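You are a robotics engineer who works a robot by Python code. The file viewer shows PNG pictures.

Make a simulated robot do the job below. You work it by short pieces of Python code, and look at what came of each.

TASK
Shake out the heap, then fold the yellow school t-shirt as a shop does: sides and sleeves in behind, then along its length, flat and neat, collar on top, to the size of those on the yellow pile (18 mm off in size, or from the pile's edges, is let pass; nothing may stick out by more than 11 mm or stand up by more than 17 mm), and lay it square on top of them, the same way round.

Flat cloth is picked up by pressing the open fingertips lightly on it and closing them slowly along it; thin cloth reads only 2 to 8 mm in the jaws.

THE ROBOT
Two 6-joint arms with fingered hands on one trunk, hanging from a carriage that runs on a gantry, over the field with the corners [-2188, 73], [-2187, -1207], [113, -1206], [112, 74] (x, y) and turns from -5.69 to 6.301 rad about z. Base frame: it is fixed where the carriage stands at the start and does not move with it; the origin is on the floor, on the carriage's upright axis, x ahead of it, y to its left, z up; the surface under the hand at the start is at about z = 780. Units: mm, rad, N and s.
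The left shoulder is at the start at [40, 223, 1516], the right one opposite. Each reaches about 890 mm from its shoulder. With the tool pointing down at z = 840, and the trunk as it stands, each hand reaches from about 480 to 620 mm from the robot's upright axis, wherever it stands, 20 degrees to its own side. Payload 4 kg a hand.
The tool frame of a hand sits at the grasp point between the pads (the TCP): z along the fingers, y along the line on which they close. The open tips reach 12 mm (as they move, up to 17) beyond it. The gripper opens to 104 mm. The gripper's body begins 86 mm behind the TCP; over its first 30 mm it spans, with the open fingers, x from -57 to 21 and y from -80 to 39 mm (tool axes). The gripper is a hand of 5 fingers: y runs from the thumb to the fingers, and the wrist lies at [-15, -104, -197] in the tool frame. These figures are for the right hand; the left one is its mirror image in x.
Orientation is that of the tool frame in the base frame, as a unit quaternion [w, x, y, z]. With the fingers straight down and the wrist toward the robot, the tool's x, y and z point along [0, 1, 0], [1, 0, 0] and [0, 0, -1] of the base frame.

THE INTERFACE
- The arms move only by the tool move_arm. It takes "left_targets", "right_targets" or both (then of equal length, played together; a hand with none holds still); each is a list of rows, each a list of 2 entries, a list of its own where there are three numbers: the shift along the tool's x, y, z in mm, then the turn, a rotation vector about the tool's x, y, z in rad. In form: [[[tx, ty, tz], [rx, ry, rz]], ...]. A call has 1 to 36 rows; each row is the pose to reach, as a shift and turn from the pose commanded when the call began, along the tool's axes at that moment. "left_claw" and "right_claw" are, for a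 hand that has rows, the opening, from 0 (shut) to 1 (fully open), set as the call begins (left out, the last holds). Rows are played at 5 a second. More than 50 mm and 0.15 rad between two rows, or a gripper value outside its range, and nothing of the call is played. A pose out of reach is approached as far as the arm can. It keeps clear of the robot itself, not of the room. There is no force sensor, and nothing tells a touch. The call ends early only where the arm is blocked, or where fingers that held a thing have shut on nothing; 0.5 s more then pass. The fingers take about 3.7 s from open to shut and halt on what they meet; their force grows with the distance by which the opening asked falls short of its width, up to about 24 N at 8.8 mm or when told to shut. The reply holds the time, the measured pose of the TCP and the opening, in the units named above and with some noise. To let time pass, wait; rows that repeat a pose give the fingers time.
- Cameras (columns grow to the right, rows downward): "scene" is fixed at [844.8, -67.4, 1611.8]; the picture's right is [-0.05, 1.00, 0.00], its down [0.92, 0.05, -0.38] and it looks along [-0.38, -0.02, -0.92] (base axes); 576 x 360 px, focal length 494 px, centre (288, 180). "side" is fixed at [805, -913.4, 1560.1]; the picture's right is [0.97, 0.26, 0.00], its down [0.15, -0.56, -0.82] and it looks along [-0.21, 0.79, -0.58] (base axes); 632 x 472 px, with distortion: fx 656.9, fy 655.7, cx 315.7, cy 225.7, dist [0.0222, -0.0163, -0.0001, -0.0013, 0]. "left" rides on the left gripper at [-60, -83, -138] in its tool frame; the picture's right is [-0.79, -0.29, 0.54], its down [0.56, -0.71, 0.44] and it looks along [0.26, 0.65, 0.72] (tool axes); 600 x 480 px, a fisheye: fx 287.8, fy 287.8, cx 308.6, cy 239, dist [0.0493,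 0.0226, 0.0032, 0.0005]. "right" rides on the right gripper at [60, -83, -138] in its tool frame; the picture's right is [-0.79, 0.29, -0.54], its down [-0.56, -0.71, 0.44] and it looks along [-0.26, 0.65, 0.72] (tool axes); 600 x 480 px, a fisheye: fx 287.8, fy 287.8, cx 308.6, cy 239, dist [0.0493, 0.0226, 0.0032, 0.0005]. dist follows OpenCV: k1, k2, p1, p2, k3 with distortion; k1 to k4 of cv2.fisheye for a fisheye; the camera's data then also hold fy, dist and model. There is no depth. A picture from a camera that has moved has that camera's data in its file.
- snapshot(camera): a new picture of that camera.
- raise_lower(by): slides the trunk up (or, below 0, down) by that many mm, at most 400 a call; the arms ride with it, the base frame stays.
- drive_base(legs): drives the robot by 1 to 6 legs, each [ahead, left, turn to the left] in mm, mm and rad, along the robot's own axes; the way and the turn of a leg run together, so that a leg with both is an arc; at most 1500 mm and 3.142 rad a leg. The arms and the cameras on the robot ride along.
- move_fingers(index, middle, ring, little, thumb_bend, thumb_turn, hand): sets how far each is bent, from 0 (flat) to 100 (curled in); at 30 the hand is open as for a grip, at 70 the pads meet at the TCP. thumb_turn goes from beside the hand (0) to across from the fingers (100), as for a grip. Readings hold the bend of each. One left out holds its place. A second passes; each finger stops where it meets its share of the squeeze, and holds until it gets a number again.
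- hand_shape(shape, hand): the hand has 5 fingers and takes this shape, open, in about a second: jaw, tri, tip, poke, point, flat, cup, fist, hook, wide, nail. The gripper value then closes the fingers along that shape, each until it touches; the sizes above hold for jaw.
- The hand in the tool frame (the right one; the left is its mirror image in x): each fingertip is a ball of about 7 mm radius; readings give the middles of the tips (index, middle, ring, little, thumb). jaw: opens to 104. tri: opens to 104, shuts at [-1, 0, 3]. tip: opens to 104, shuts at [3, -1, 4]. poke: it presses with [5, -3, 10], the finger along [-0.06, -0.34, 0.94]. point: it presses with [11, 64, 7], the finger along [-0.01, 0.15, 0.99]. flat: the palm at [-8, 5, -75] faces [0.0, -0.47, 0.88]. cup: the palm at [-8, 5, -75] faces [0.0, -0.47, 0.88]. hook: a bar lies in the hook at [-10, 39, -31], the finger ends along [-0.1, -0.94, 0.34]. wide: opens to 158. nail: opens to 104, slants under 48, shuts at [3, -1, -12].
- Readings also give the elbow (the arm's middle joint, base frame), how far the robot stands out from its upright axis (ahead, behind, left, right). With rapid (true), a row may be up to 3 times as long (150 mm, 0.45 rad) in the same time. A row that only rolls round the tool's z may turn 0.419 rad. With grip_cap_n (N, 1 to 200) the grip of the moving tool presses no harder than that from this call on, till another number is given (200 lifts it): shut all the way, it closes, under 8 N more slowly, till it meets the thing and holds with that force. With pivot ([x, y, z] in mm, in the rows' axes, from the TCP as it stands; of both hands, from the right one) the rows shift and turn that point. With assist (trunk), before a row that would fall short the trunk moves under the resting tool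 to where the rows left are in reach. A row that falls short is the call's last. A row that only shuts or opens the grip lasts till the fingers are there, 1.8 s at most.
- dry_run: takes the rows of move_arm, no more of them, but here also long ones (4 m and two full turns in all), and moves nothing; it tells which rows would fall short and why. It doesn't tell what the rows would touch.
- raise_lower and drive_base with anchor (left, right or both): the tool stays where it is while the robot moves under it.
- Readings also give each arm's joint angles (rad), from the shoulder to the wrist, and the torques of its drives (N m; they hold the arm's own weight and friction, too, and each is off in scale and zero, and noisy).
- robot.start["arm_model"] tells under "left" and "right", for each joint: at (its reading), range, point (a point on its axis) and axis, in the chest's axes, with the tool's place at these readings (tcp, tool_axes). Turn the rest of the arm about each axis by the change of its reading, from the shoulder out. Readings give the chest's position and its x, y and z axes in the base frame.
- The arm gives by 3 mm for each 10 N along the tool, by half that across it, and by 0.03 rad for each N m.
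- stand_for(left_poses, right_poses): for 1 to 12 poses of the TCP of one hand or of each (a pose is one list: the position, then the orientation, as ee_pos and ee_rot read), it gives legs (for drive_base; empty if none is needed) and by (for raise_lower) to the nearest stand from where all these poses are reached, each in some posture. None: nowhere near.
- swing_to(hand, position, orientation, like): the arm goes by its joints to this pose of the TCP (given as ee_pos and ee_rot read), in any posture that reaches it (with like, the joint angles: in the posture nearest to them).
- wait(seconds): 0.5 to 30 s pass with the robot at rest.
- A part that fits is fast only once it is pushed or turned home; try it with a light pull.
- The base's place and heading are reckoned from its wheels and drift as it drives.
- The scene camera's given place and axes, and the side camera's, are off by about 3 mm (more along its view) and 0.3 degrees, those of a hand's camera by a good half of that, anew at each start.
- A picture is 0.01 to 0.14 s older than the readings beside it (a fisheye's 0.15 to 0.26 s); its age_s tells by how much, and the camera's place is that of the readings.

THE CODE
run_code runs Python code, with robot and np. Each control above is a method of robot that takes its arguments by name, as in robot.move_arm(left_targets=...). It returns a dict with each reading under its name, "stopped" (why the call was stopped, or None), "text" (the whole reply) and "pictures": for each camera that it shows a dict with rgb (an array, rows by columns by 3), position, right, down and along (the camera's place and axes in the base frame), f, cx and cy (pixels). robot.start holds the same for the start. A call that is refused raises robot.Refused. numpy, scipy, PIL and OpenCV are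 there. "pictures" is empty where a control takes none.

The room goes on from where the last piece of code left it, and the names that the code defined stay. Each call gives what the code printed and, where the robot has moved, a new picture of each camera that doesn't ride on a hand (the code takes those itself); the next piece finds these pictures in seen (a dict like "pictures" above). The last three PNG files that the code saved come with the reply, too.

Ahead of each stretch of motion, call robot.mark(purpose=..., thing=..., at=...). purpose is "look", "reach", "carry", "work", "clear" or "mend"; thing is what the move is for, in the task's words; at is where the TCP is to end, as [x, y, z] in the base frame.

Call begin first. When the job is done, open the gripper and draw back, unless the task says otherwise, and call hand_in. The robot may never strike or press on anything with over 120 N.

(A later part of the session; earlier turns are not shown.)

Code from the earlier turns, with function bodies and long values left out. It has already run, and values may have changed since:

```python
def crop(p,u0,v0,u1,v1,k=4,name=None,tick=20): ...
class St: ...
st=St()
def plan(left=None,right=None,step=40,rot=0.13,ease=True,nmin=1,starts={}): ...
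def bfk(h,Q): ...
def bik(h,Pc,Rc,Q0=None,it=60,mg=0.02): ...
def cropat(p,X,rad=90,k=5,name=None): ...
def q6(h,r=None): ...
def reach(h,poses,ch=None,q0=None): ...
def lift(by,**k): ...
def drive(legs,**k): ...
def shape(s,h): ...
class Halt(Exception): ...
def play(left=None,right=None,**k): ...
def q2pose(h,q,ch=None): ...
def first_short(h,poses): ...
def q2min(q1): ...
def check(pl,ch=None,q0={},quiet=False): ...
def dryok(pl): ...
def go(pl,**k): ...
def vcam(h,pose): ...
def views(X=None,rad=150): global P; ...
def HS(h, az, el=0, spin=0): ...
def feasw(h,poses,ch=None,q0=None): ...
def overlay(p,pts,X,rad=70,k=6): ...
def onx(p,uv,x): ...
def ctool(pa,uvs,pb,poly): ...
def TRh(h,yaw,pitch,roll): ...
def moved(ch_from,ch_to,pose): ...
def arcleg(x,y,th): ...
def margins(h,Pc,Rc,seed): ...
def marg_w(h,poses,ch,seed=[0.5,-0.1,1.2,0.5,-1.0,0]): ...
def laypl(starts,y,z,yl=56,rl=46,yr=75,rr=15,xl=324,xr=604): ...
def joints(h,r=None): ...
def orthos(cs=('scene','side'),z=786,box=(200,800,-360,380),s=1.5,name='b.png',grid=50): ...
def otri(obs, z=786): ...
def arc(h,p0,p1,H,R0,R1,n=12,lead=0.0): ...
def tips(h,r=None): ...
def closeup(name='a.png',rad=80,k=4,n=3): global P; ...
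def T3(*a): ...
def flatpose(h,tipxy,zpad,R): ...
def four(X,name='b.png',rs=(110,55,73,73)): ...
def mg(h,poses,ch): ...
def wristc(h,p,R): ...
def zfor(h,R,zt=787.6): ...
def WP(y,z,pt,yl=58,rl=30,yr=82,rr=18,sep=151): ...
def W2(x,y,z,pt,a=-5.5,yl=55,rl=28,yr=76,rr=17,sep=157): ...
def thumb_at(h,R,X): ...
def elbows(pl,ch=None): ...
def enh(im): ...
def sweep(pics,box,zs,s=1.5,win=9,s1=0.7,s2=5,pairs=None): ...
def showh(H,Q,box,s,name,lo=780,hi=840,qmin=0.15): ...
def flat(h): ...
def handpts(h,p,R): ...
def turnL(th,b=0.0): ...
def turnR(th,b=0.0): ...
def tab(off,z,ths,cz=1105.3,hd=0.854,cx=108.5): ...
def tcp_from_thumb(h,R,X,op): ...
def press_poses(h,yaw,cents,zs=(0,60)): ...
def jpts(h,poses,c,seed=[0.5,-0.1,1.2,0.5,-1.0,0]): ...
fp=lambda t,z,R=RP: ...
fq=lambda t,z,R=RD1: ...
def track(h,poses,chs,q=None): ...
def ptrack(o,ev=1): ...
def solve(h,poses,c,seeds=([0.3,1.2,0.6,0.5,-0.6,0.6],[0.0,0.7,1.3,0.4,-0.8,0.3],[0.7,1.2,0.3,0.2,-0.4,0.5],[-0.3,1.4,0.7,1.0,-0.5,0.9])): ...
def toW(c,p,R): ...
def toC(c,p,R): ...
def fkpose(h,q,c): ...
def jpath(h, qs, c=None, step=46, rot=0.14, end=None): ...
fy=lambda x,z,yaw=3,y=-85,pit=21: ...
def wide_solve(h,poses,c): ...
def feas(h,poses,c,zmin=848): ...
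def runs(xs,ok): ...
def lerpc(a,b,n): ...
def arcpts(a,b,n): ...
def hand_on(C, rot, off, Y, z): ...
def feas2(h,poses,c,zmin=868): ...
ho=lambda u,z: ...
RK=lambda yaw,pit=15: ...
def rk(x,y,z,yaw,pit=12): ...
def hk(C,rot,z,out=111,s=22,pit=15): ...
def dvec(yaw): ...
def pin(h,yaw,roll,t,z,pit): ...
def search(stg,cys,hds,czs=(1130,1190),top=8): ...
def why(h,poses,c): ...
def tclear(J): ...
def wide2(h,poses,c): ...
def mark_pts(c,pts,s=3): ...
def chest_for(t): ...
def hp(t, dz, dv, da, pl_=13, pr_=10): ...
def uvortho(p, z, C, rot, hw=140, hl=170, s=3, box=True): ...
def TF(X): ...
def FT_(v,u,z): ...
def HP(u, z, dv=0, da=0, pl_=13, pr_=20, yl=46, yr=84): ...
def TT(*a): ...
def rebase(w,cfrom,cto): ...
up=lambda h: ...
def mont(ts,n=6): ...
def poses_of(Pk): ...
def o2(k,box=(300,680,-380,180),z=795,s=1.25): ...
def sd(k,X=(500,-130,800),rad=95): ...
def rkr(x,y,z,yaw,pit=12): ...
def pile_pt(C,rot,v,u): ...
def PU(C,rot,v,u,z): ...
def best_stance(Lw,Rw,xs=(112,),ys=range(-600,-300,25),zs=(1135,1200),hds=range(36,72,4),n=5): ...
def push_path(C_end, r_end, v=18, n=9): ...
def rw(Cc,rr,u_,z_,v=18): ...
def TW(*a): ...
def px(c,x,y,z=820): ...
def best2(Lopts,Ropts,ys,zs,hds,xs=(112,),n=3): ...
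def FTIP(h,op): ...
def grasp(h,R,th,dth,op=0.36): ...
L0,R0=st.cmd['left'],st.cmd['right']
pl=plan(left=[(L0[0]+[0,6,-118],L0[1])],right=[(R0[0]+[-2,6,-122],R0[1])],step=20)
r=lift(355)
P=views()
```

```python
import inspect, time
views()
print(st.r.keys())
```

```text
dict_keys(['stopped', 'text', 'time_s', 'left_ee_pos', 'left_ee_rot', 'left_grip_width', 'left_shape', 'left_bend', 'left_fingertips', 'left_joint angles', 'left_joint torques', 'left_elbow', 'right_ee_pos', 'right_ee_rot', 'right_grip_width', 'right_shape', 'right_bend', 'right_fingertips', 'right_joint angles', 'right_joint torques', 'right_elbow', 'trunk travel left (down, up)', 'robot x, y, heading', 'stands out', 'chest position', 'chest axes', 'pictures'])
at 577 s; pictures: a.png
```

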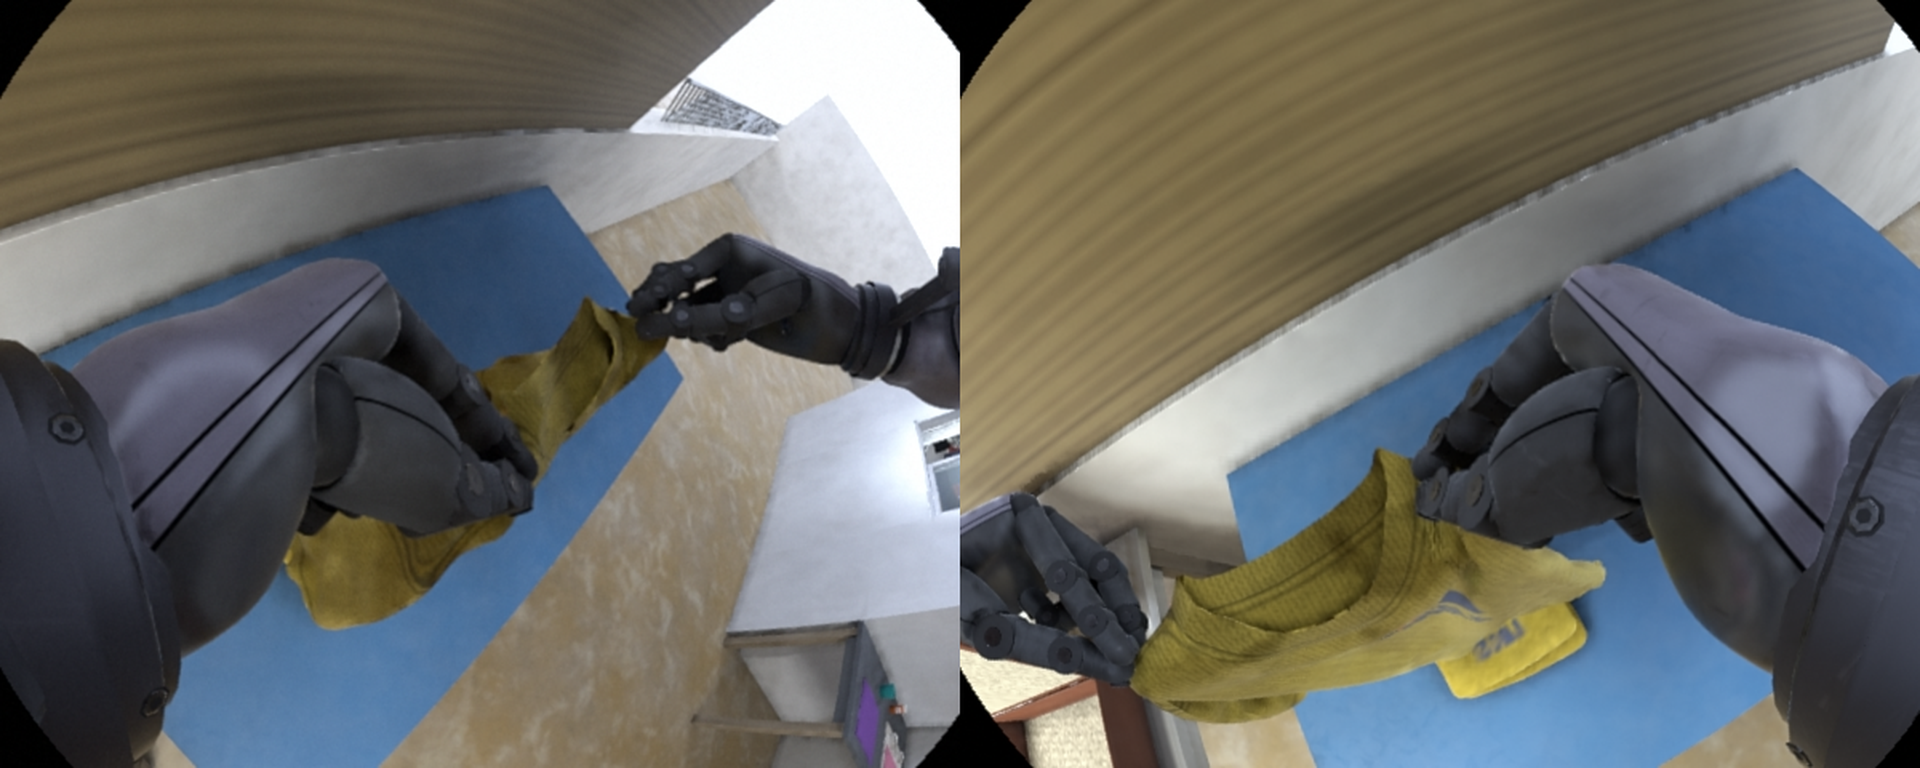

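```python
from PIL import Image
a=Image.fromarray(P['scene']['rgb']).resize((576*3//2,360*3//2),Image.LANCZOS)
b=Image.fromarray(P['side']['rgb']).resize((632*3//2,472*3//2),Image.LANCZOS)
im=Image.new('RGB',(a.width+b.width,b.height)); im.paste(a,(0,0)); im.paste(b,(a.width,0)); im.save('b.png')
import types
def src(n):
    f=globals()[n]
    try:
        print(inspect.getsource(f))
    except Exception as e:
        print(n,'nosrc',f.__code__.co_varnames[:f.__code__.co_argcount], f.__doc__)
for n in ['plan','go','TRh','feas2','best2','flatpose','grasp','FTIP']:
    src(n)
for k in st.r:
    if k not in('pictures','text'): print(k,st.r[k])
```

```text
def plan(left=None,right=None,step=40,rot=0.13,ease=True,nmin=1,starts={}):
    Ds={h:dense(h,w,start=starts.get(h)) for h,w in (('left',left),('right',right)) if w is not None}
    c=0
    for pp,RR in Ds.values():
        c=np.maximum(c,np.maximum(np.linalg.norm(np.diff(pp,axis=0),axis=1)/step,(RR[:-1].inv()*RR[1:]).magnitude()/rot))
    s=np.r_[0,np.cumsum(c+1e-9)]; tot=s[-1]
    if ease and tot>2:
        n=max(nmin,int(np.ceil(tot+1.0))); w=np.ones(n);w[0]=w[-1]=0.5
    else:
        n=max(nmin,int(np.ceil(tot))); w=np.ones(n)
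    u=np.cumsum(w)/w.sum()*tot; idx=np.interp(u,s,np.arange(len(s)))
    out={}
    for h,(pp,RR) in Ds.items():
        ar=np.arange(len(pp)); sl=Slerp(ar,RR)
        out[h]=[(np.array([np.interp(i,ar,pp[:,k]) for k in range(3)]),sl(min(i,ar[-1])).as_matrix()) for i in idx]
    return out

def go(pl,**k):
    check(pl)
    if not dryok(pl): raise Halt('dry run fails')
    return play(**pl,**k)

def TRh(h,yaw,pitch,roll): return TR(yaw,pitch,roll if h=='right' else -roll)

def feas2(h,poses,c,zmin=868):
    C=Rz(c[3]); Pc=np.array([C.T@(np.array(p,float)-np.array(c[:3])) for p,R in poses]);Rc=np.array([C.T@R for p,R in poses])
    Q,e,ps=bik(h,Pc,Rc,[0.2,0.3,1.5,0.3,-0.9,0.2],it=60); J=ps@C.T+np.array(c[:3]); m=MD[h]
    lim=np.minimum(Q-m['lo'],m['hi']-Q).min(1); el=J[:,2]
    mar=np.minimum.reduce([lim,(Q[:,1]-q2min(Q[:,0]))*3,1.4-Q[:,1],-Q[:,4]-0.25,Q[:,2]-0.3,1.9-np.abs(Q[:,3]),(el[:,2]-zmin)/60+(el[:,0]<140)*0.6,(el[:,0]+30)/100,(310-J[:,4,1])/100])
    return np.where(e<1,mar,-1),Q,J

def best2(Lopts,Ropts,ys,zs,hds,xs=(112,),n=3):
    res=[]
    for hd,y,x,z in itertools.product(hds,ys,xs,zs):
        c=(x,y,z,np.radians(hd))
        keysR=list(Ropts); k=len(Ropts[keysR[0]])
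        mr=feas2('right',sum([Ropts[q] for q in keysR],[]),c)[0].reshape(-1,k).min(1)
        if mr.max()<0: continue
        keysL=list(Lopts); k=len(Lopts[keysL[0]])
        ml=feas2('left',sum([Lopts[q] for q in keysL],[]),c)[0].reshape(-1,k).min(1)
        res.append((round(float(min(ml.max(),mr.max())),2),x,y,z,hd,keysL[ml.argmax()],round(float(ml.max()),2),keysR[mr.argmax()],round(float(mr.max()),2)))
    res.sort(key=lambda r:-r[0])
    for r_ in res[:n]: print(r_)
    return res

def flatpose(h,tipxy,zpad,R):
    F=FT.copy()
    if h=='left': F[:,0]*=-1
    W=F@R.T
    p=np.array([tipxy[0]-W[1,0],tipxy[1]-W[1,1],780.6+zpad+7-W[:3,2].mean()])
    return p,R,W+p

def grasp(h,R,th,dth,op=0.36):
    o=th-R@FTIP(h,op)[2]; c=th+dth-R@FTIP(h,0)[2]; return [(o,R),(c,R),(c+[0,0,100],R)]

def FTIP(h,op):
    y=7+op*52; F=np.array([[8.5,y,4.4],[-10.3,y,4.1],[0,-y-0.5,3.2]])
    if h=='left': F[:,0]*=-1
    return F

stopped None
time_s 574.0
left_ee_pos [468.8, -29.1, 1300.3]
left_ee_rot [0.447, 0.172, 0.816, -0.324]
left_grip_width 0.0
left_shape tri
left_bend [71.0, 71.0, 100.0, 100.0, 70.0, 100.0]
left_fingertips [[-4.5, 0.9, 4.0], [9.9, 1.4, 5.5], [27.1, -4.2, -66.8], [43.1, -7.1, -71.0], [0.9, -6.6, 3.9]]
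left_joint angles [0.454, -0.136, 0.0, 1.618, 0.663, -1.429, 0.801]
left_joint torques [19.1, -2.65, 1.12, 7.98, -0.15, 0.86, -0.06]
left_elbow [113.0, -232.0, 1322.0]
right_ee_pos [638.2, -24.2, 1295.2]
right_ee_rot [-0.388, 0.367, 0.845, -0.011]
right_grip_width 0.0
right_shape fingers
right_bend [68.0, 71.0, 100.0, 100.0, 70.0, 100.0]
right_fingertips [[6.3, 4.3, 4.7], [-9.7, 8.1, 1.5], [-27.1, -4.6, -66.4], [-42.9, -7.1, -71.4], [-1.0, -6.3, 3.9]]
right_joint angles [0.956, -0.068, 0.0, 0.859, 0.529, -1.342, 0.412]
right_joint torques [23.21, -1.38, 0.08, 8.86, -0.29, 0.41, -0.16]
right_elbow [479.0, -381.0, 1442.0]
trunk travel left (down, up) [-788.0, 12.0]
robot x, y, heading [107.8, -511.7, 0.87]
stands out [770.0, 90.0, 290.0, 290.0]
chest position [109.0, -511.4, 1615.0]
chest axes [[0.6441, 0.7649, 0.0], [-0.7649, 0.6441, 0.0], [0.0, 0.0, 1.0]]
at 577 s; pictures: b.png
```

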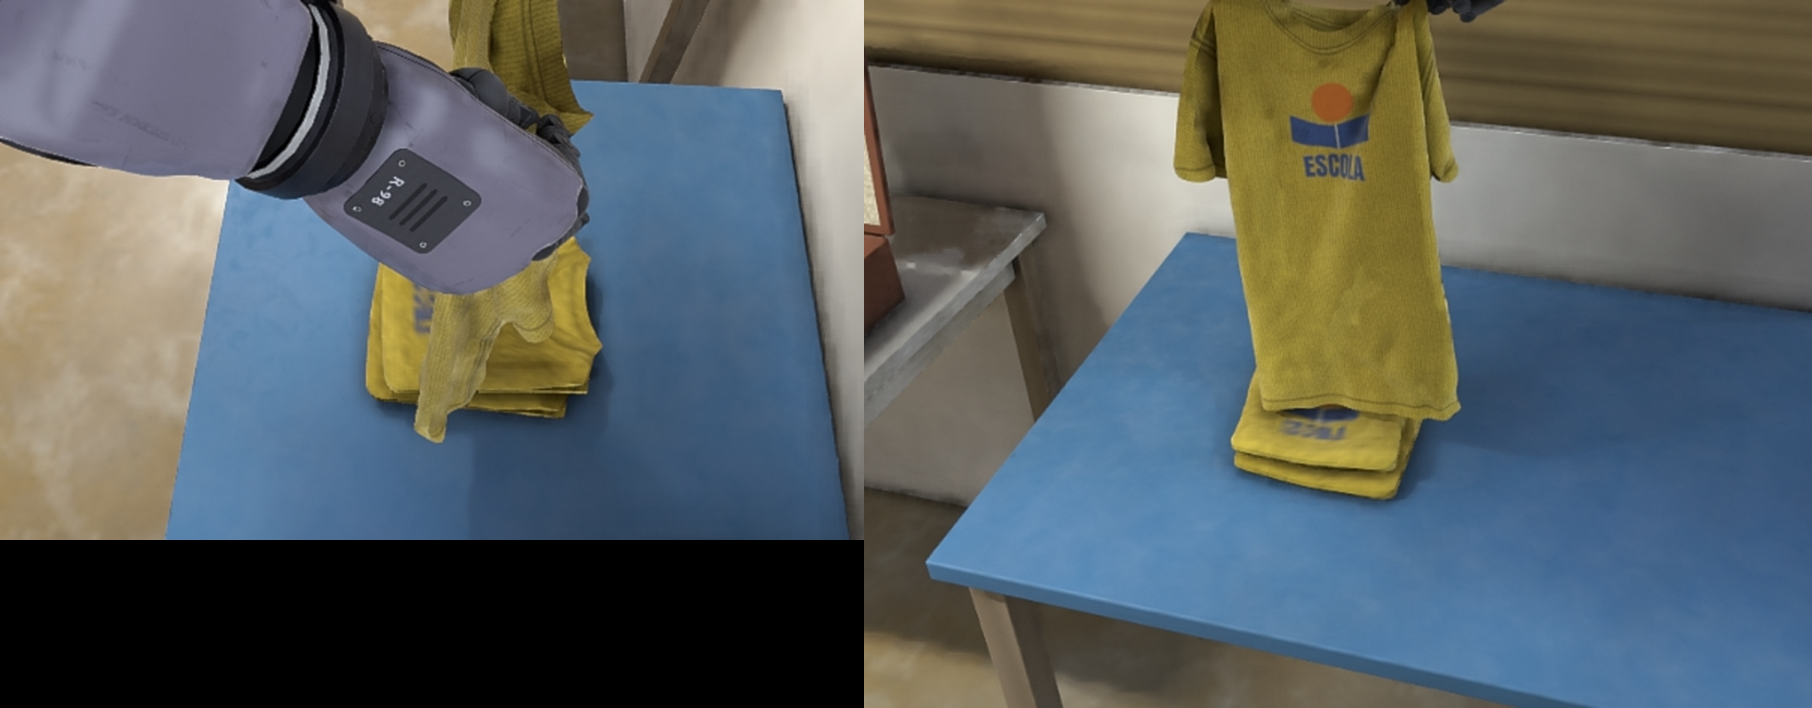

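```python
names=[k for k in globals() if k[0]=='P' and k[1:].isdigit()]
names.sort(key=lambda s:int(s[1:])); print(names)
def sheet(ids,cam,name,cols=4,w=480,box=None):
    from PIL import ImageDraw
    ims=[]
    for i in ids:
        p=globals().get('P%d'%i)
        if p is None or cam not in p: continue
        im=Image.fromarray(p[cam]['rgb'])
        if box: im=im.crop(box)
        im=im.resize((w,int(w*im.height/im.width)),Image.LANCZOS)
        ImageDraw.Draw(im).text((4,4),'P%d'%i,fill=(255,0,0))
        ims.append(im)
    h=ims[0].height; rows=(len(ims)+cols-1)//cols
    S=Image.new('RGB',(cols*w,rows*h))
    for j,im in enumerate(ims): S.paste(im,((j%cols)*w,(j//cols)*h))
    S.save(name)
sheet(range(9,29),'scene','a.png',cols=4,w=490)
sheet(range(9,29),'side','b.png',cols=4,w=490,box=(0,100,632,472))
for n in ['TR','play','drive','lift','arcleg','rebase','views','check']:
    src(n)
```

```text
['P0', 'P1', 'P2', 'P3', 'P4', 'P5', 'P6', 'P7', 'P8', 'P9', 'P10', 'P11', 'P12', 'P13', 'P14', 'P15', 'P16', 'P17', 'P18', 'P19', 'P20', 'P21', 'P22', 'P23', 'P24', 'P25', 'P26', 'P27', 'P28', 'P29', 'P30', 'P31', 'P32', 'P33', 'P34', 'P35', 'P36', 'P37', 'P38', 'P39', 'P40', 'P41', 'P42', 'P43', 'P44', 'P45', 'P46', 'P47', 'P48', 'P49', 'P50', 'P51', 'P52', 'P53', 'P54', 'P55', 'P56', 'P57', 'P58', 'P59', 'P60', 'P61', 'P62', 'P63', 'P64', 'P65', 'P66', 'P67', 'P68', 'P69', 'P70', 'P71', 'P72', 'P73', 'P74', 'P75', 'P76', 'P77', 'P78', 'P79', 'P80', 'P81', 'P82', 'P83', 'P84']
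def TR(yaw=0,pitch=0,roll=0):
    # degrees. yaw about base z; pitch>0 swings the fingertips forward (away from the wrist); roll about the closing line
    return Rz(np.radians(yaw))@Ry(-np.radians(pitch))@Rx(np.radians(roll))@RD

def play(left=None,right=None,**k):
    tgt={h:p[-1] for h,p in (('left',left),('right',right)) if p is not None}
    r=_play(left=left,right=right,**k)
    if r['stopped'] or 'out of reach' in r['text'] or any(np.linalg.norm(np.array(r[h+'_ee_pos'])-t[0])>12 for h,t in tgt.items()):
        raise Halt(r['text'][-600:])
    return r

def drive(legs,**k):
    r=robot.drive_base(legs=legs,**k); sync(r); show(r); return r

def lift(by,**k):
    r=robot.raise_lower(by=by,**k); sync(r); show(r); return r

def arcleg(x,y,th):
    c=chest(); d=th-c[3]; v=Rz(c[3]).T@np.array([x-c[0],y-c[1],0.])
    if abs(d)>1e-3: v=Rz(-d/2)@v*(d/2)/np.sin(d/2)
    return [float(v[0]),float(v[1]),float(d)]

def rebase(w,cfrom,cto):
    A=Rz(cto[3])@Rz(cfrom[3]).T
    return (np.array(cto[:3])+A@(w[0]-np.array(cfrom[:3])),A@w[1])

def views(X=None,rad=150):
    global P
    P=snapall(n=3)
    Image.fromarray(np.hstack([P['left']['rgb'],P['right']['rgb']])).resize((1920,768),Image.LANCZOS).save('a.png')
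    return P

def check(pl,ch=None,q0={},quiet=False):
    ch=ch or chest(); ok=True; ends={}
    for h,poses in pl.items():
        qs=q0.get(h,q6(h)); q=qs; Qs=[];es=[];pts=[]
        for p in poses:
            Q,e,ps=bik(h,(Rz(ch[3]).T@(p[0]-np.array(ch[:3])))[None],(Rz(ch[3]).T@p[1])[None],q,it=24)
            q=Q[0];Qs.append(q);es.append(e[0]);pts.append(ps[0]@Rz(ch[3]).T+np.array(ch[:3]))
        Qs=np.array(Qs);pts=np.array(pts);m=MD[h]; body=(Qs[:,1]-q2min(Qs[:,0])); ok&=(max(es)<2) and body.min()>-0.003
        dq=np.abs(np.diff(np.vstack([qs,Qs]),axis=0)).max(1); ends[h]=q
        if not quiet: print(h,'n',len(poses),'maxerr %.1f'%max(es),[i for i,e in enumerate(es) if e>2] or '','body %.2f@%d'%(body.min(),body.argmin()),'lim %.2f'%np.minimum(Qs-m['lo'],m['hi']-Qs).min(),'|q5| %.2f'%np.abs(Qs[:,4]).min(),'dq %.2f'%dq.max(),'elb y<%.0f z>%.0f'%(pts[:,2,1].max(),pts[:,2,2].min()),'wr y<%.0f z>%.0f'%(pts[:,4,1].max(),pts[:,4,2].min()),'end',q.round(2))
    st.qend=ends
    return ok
at 577 s; pictures: a.png, b.png
```

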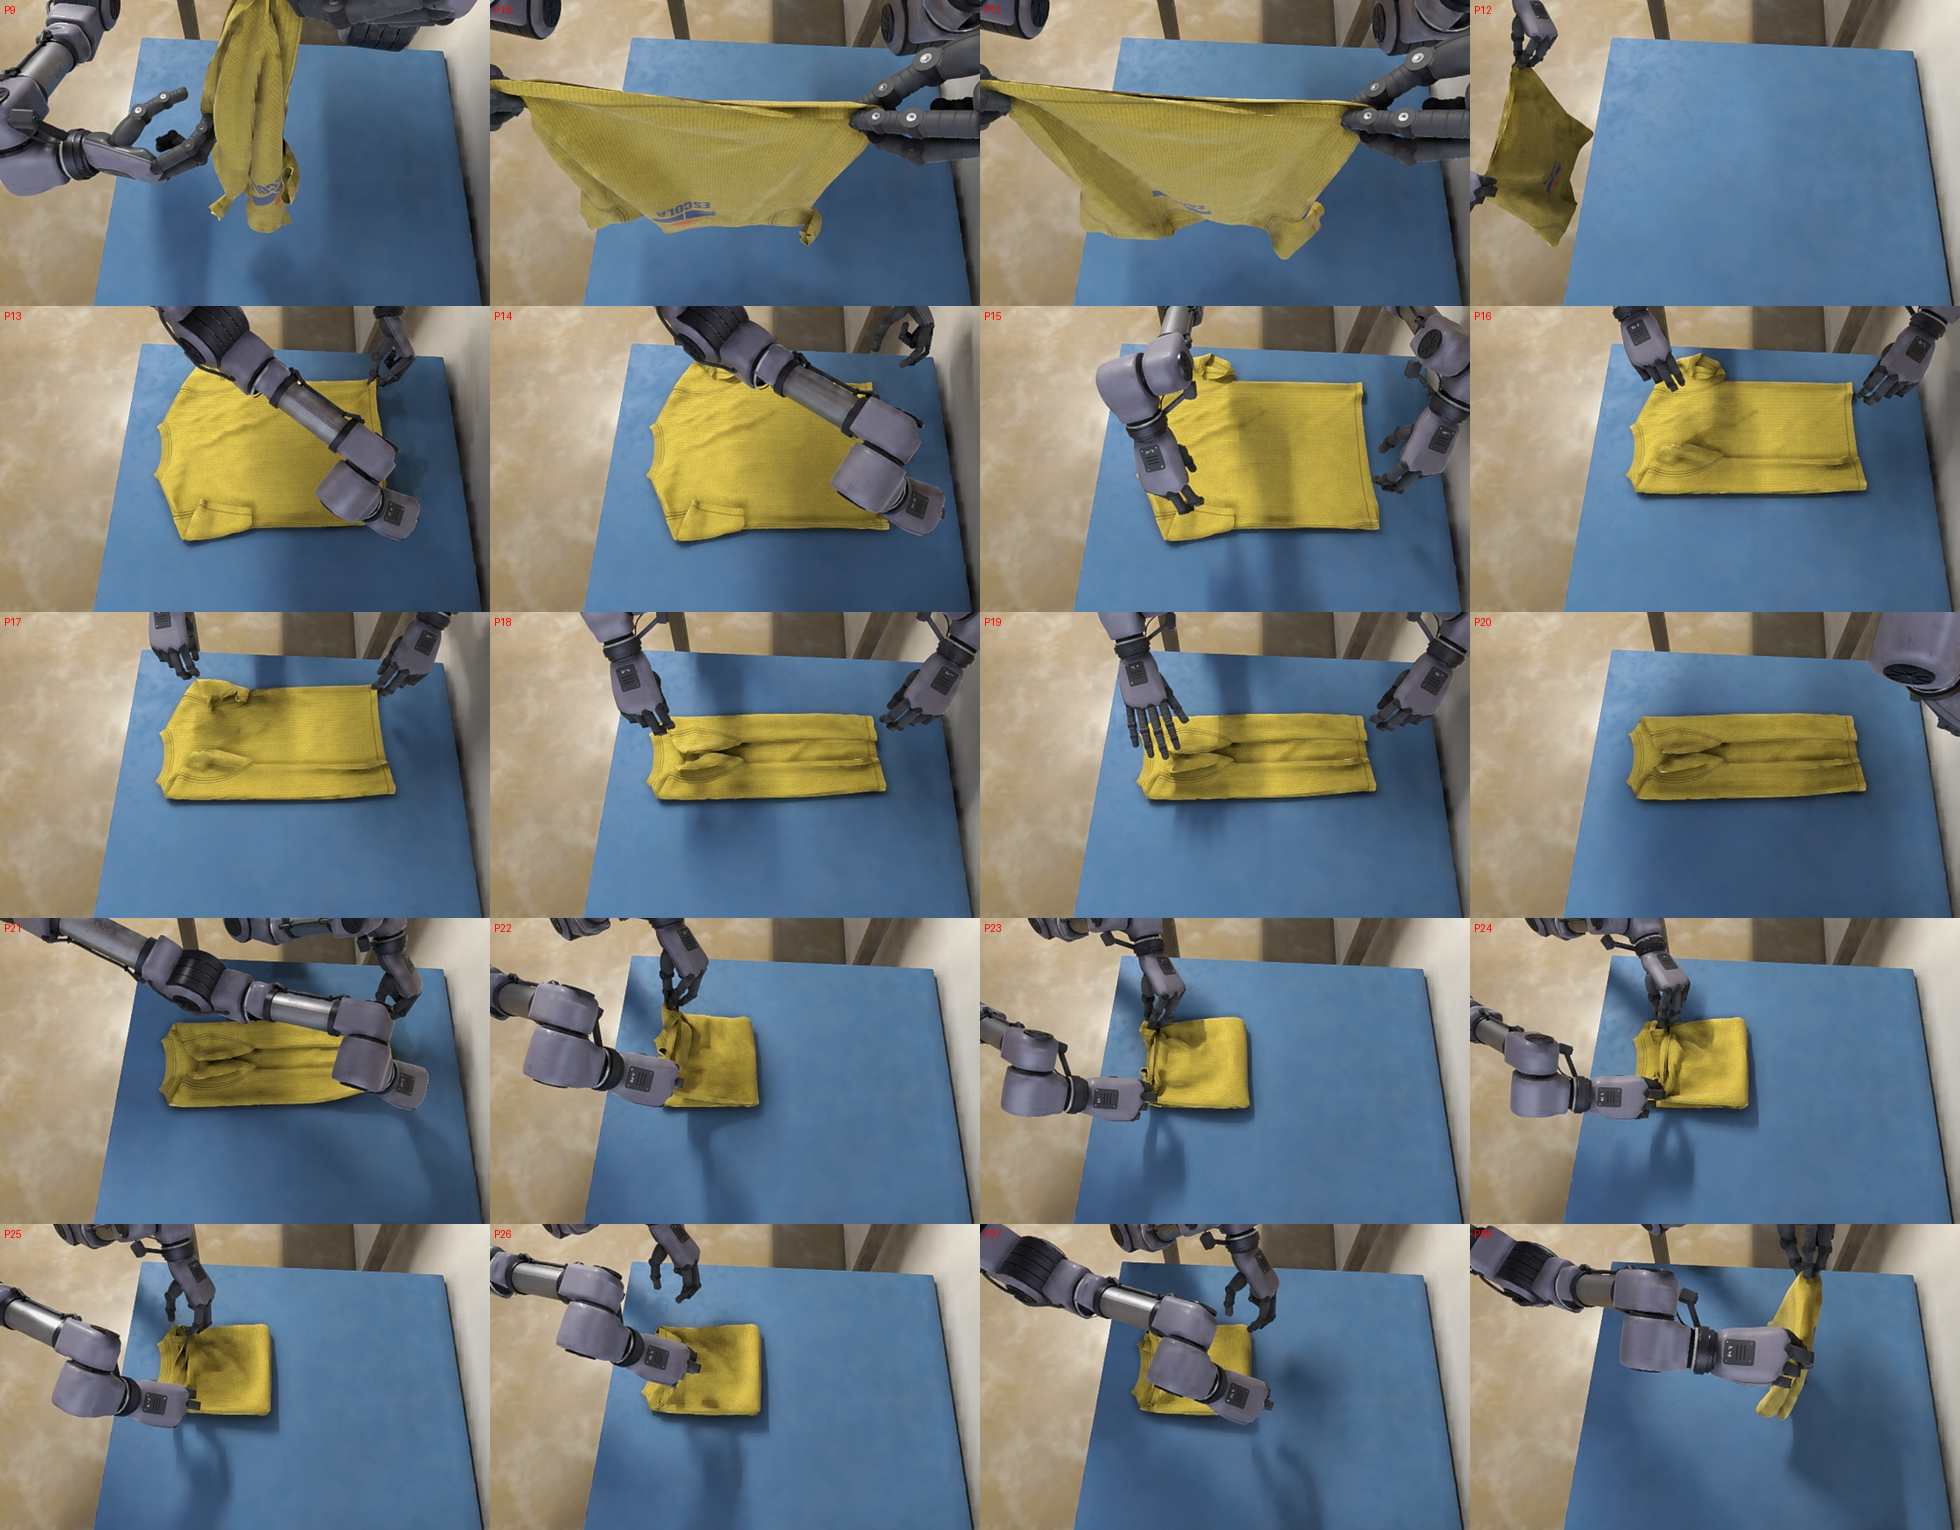

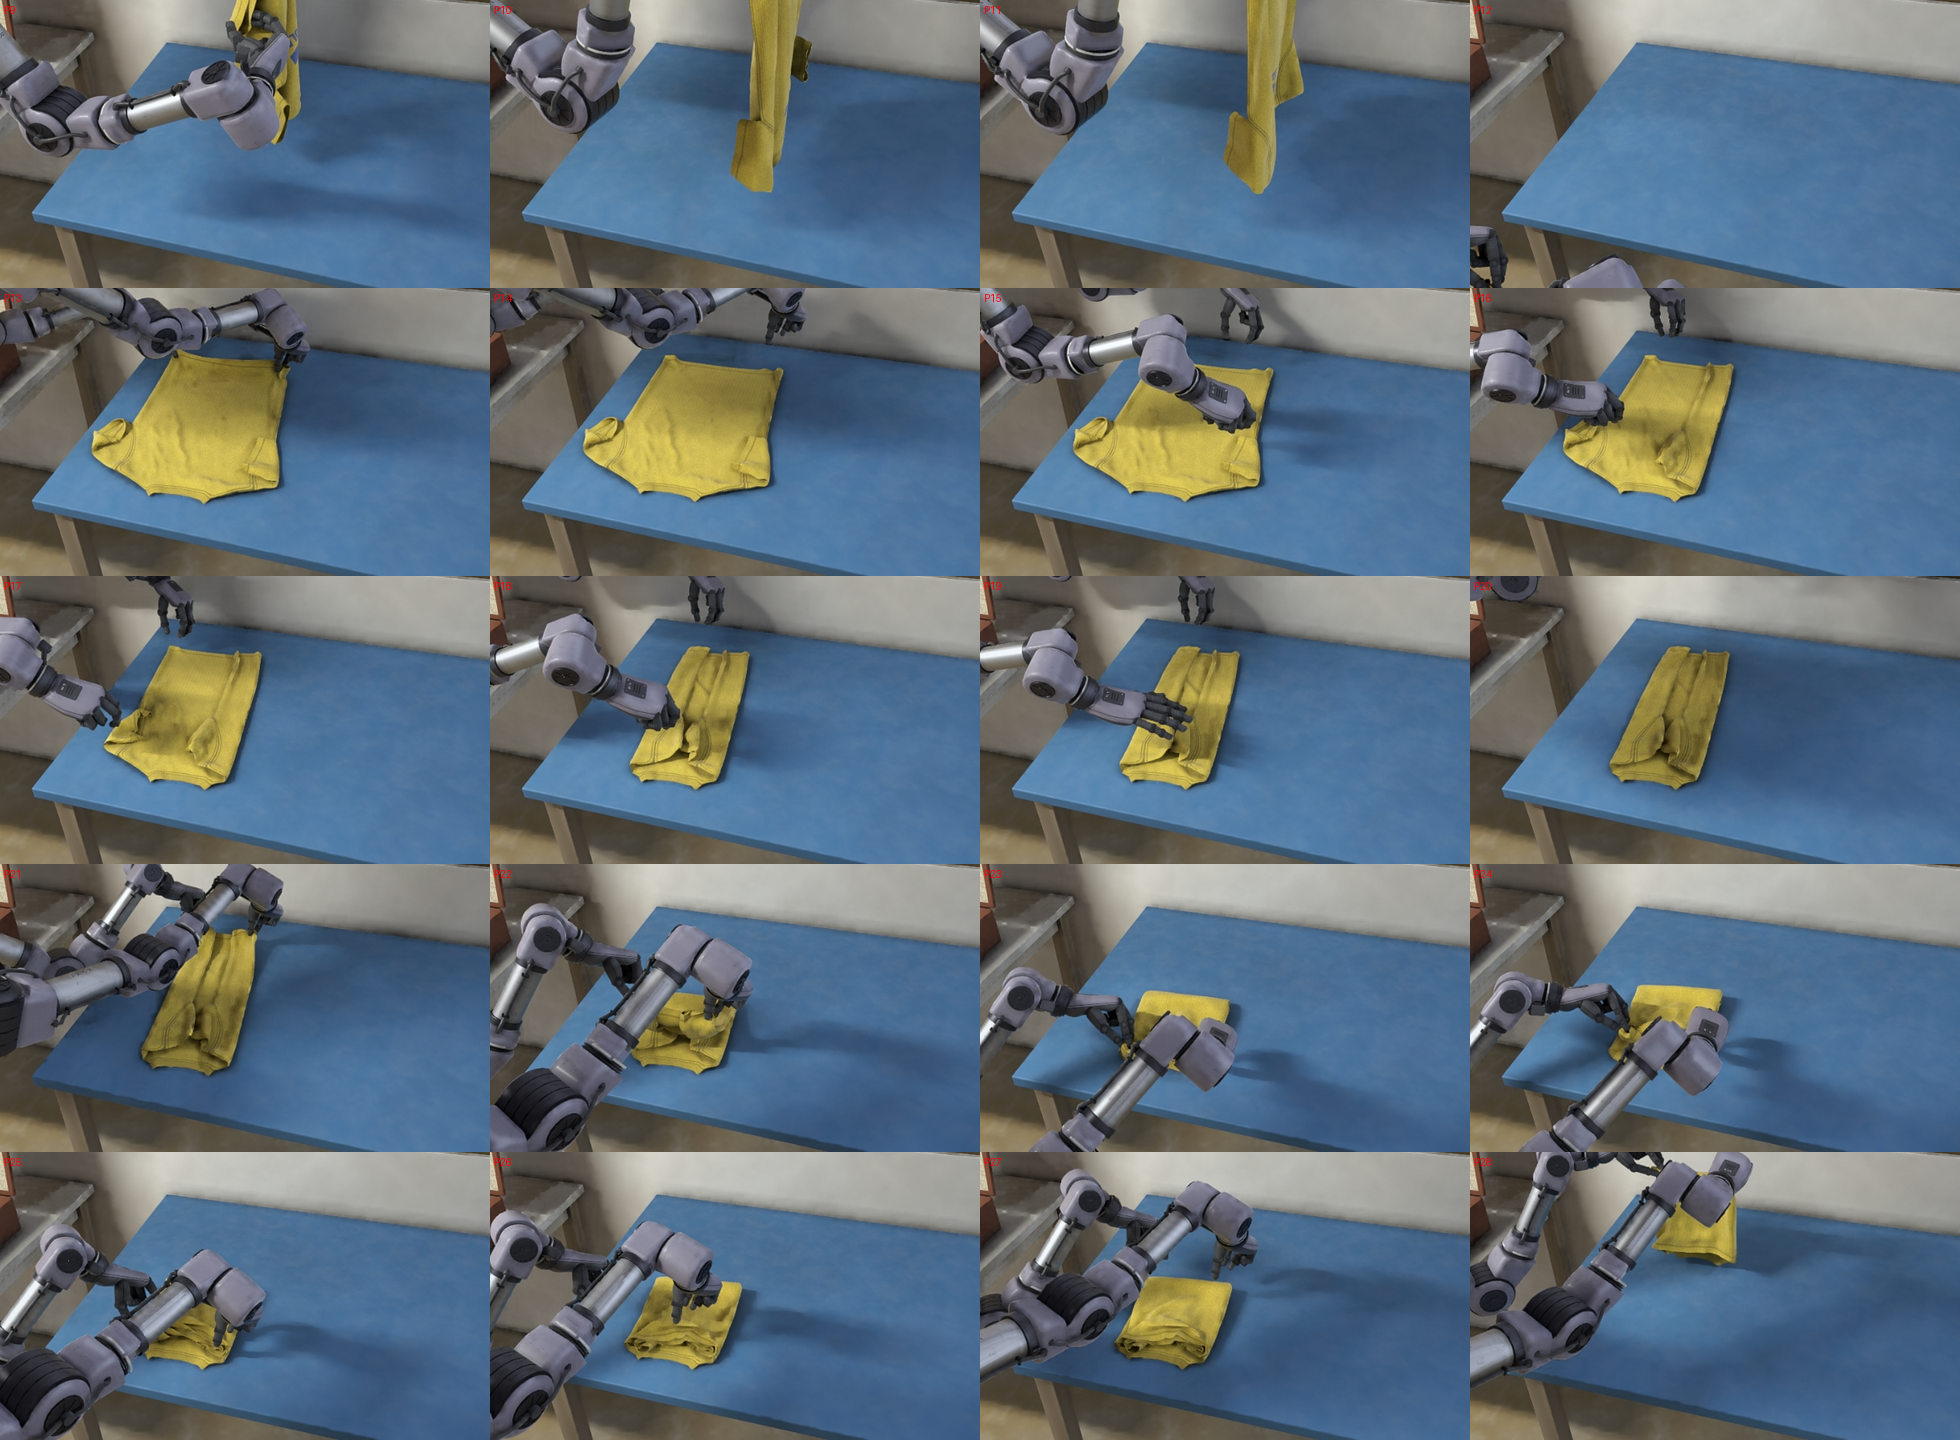

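```python
sheet(range(29,49),'side','a.png',cols=4,w=490,box=(0,100,632,472))
sheet(range(29,49),'scene','b.png',cols=4,w=490)
sheet(range(65,85),'side','c.png',cols=4,w=490,box=(0,100,632,472))
```

```text
at 577 s; pictures: a.png, b.png, c.png
```

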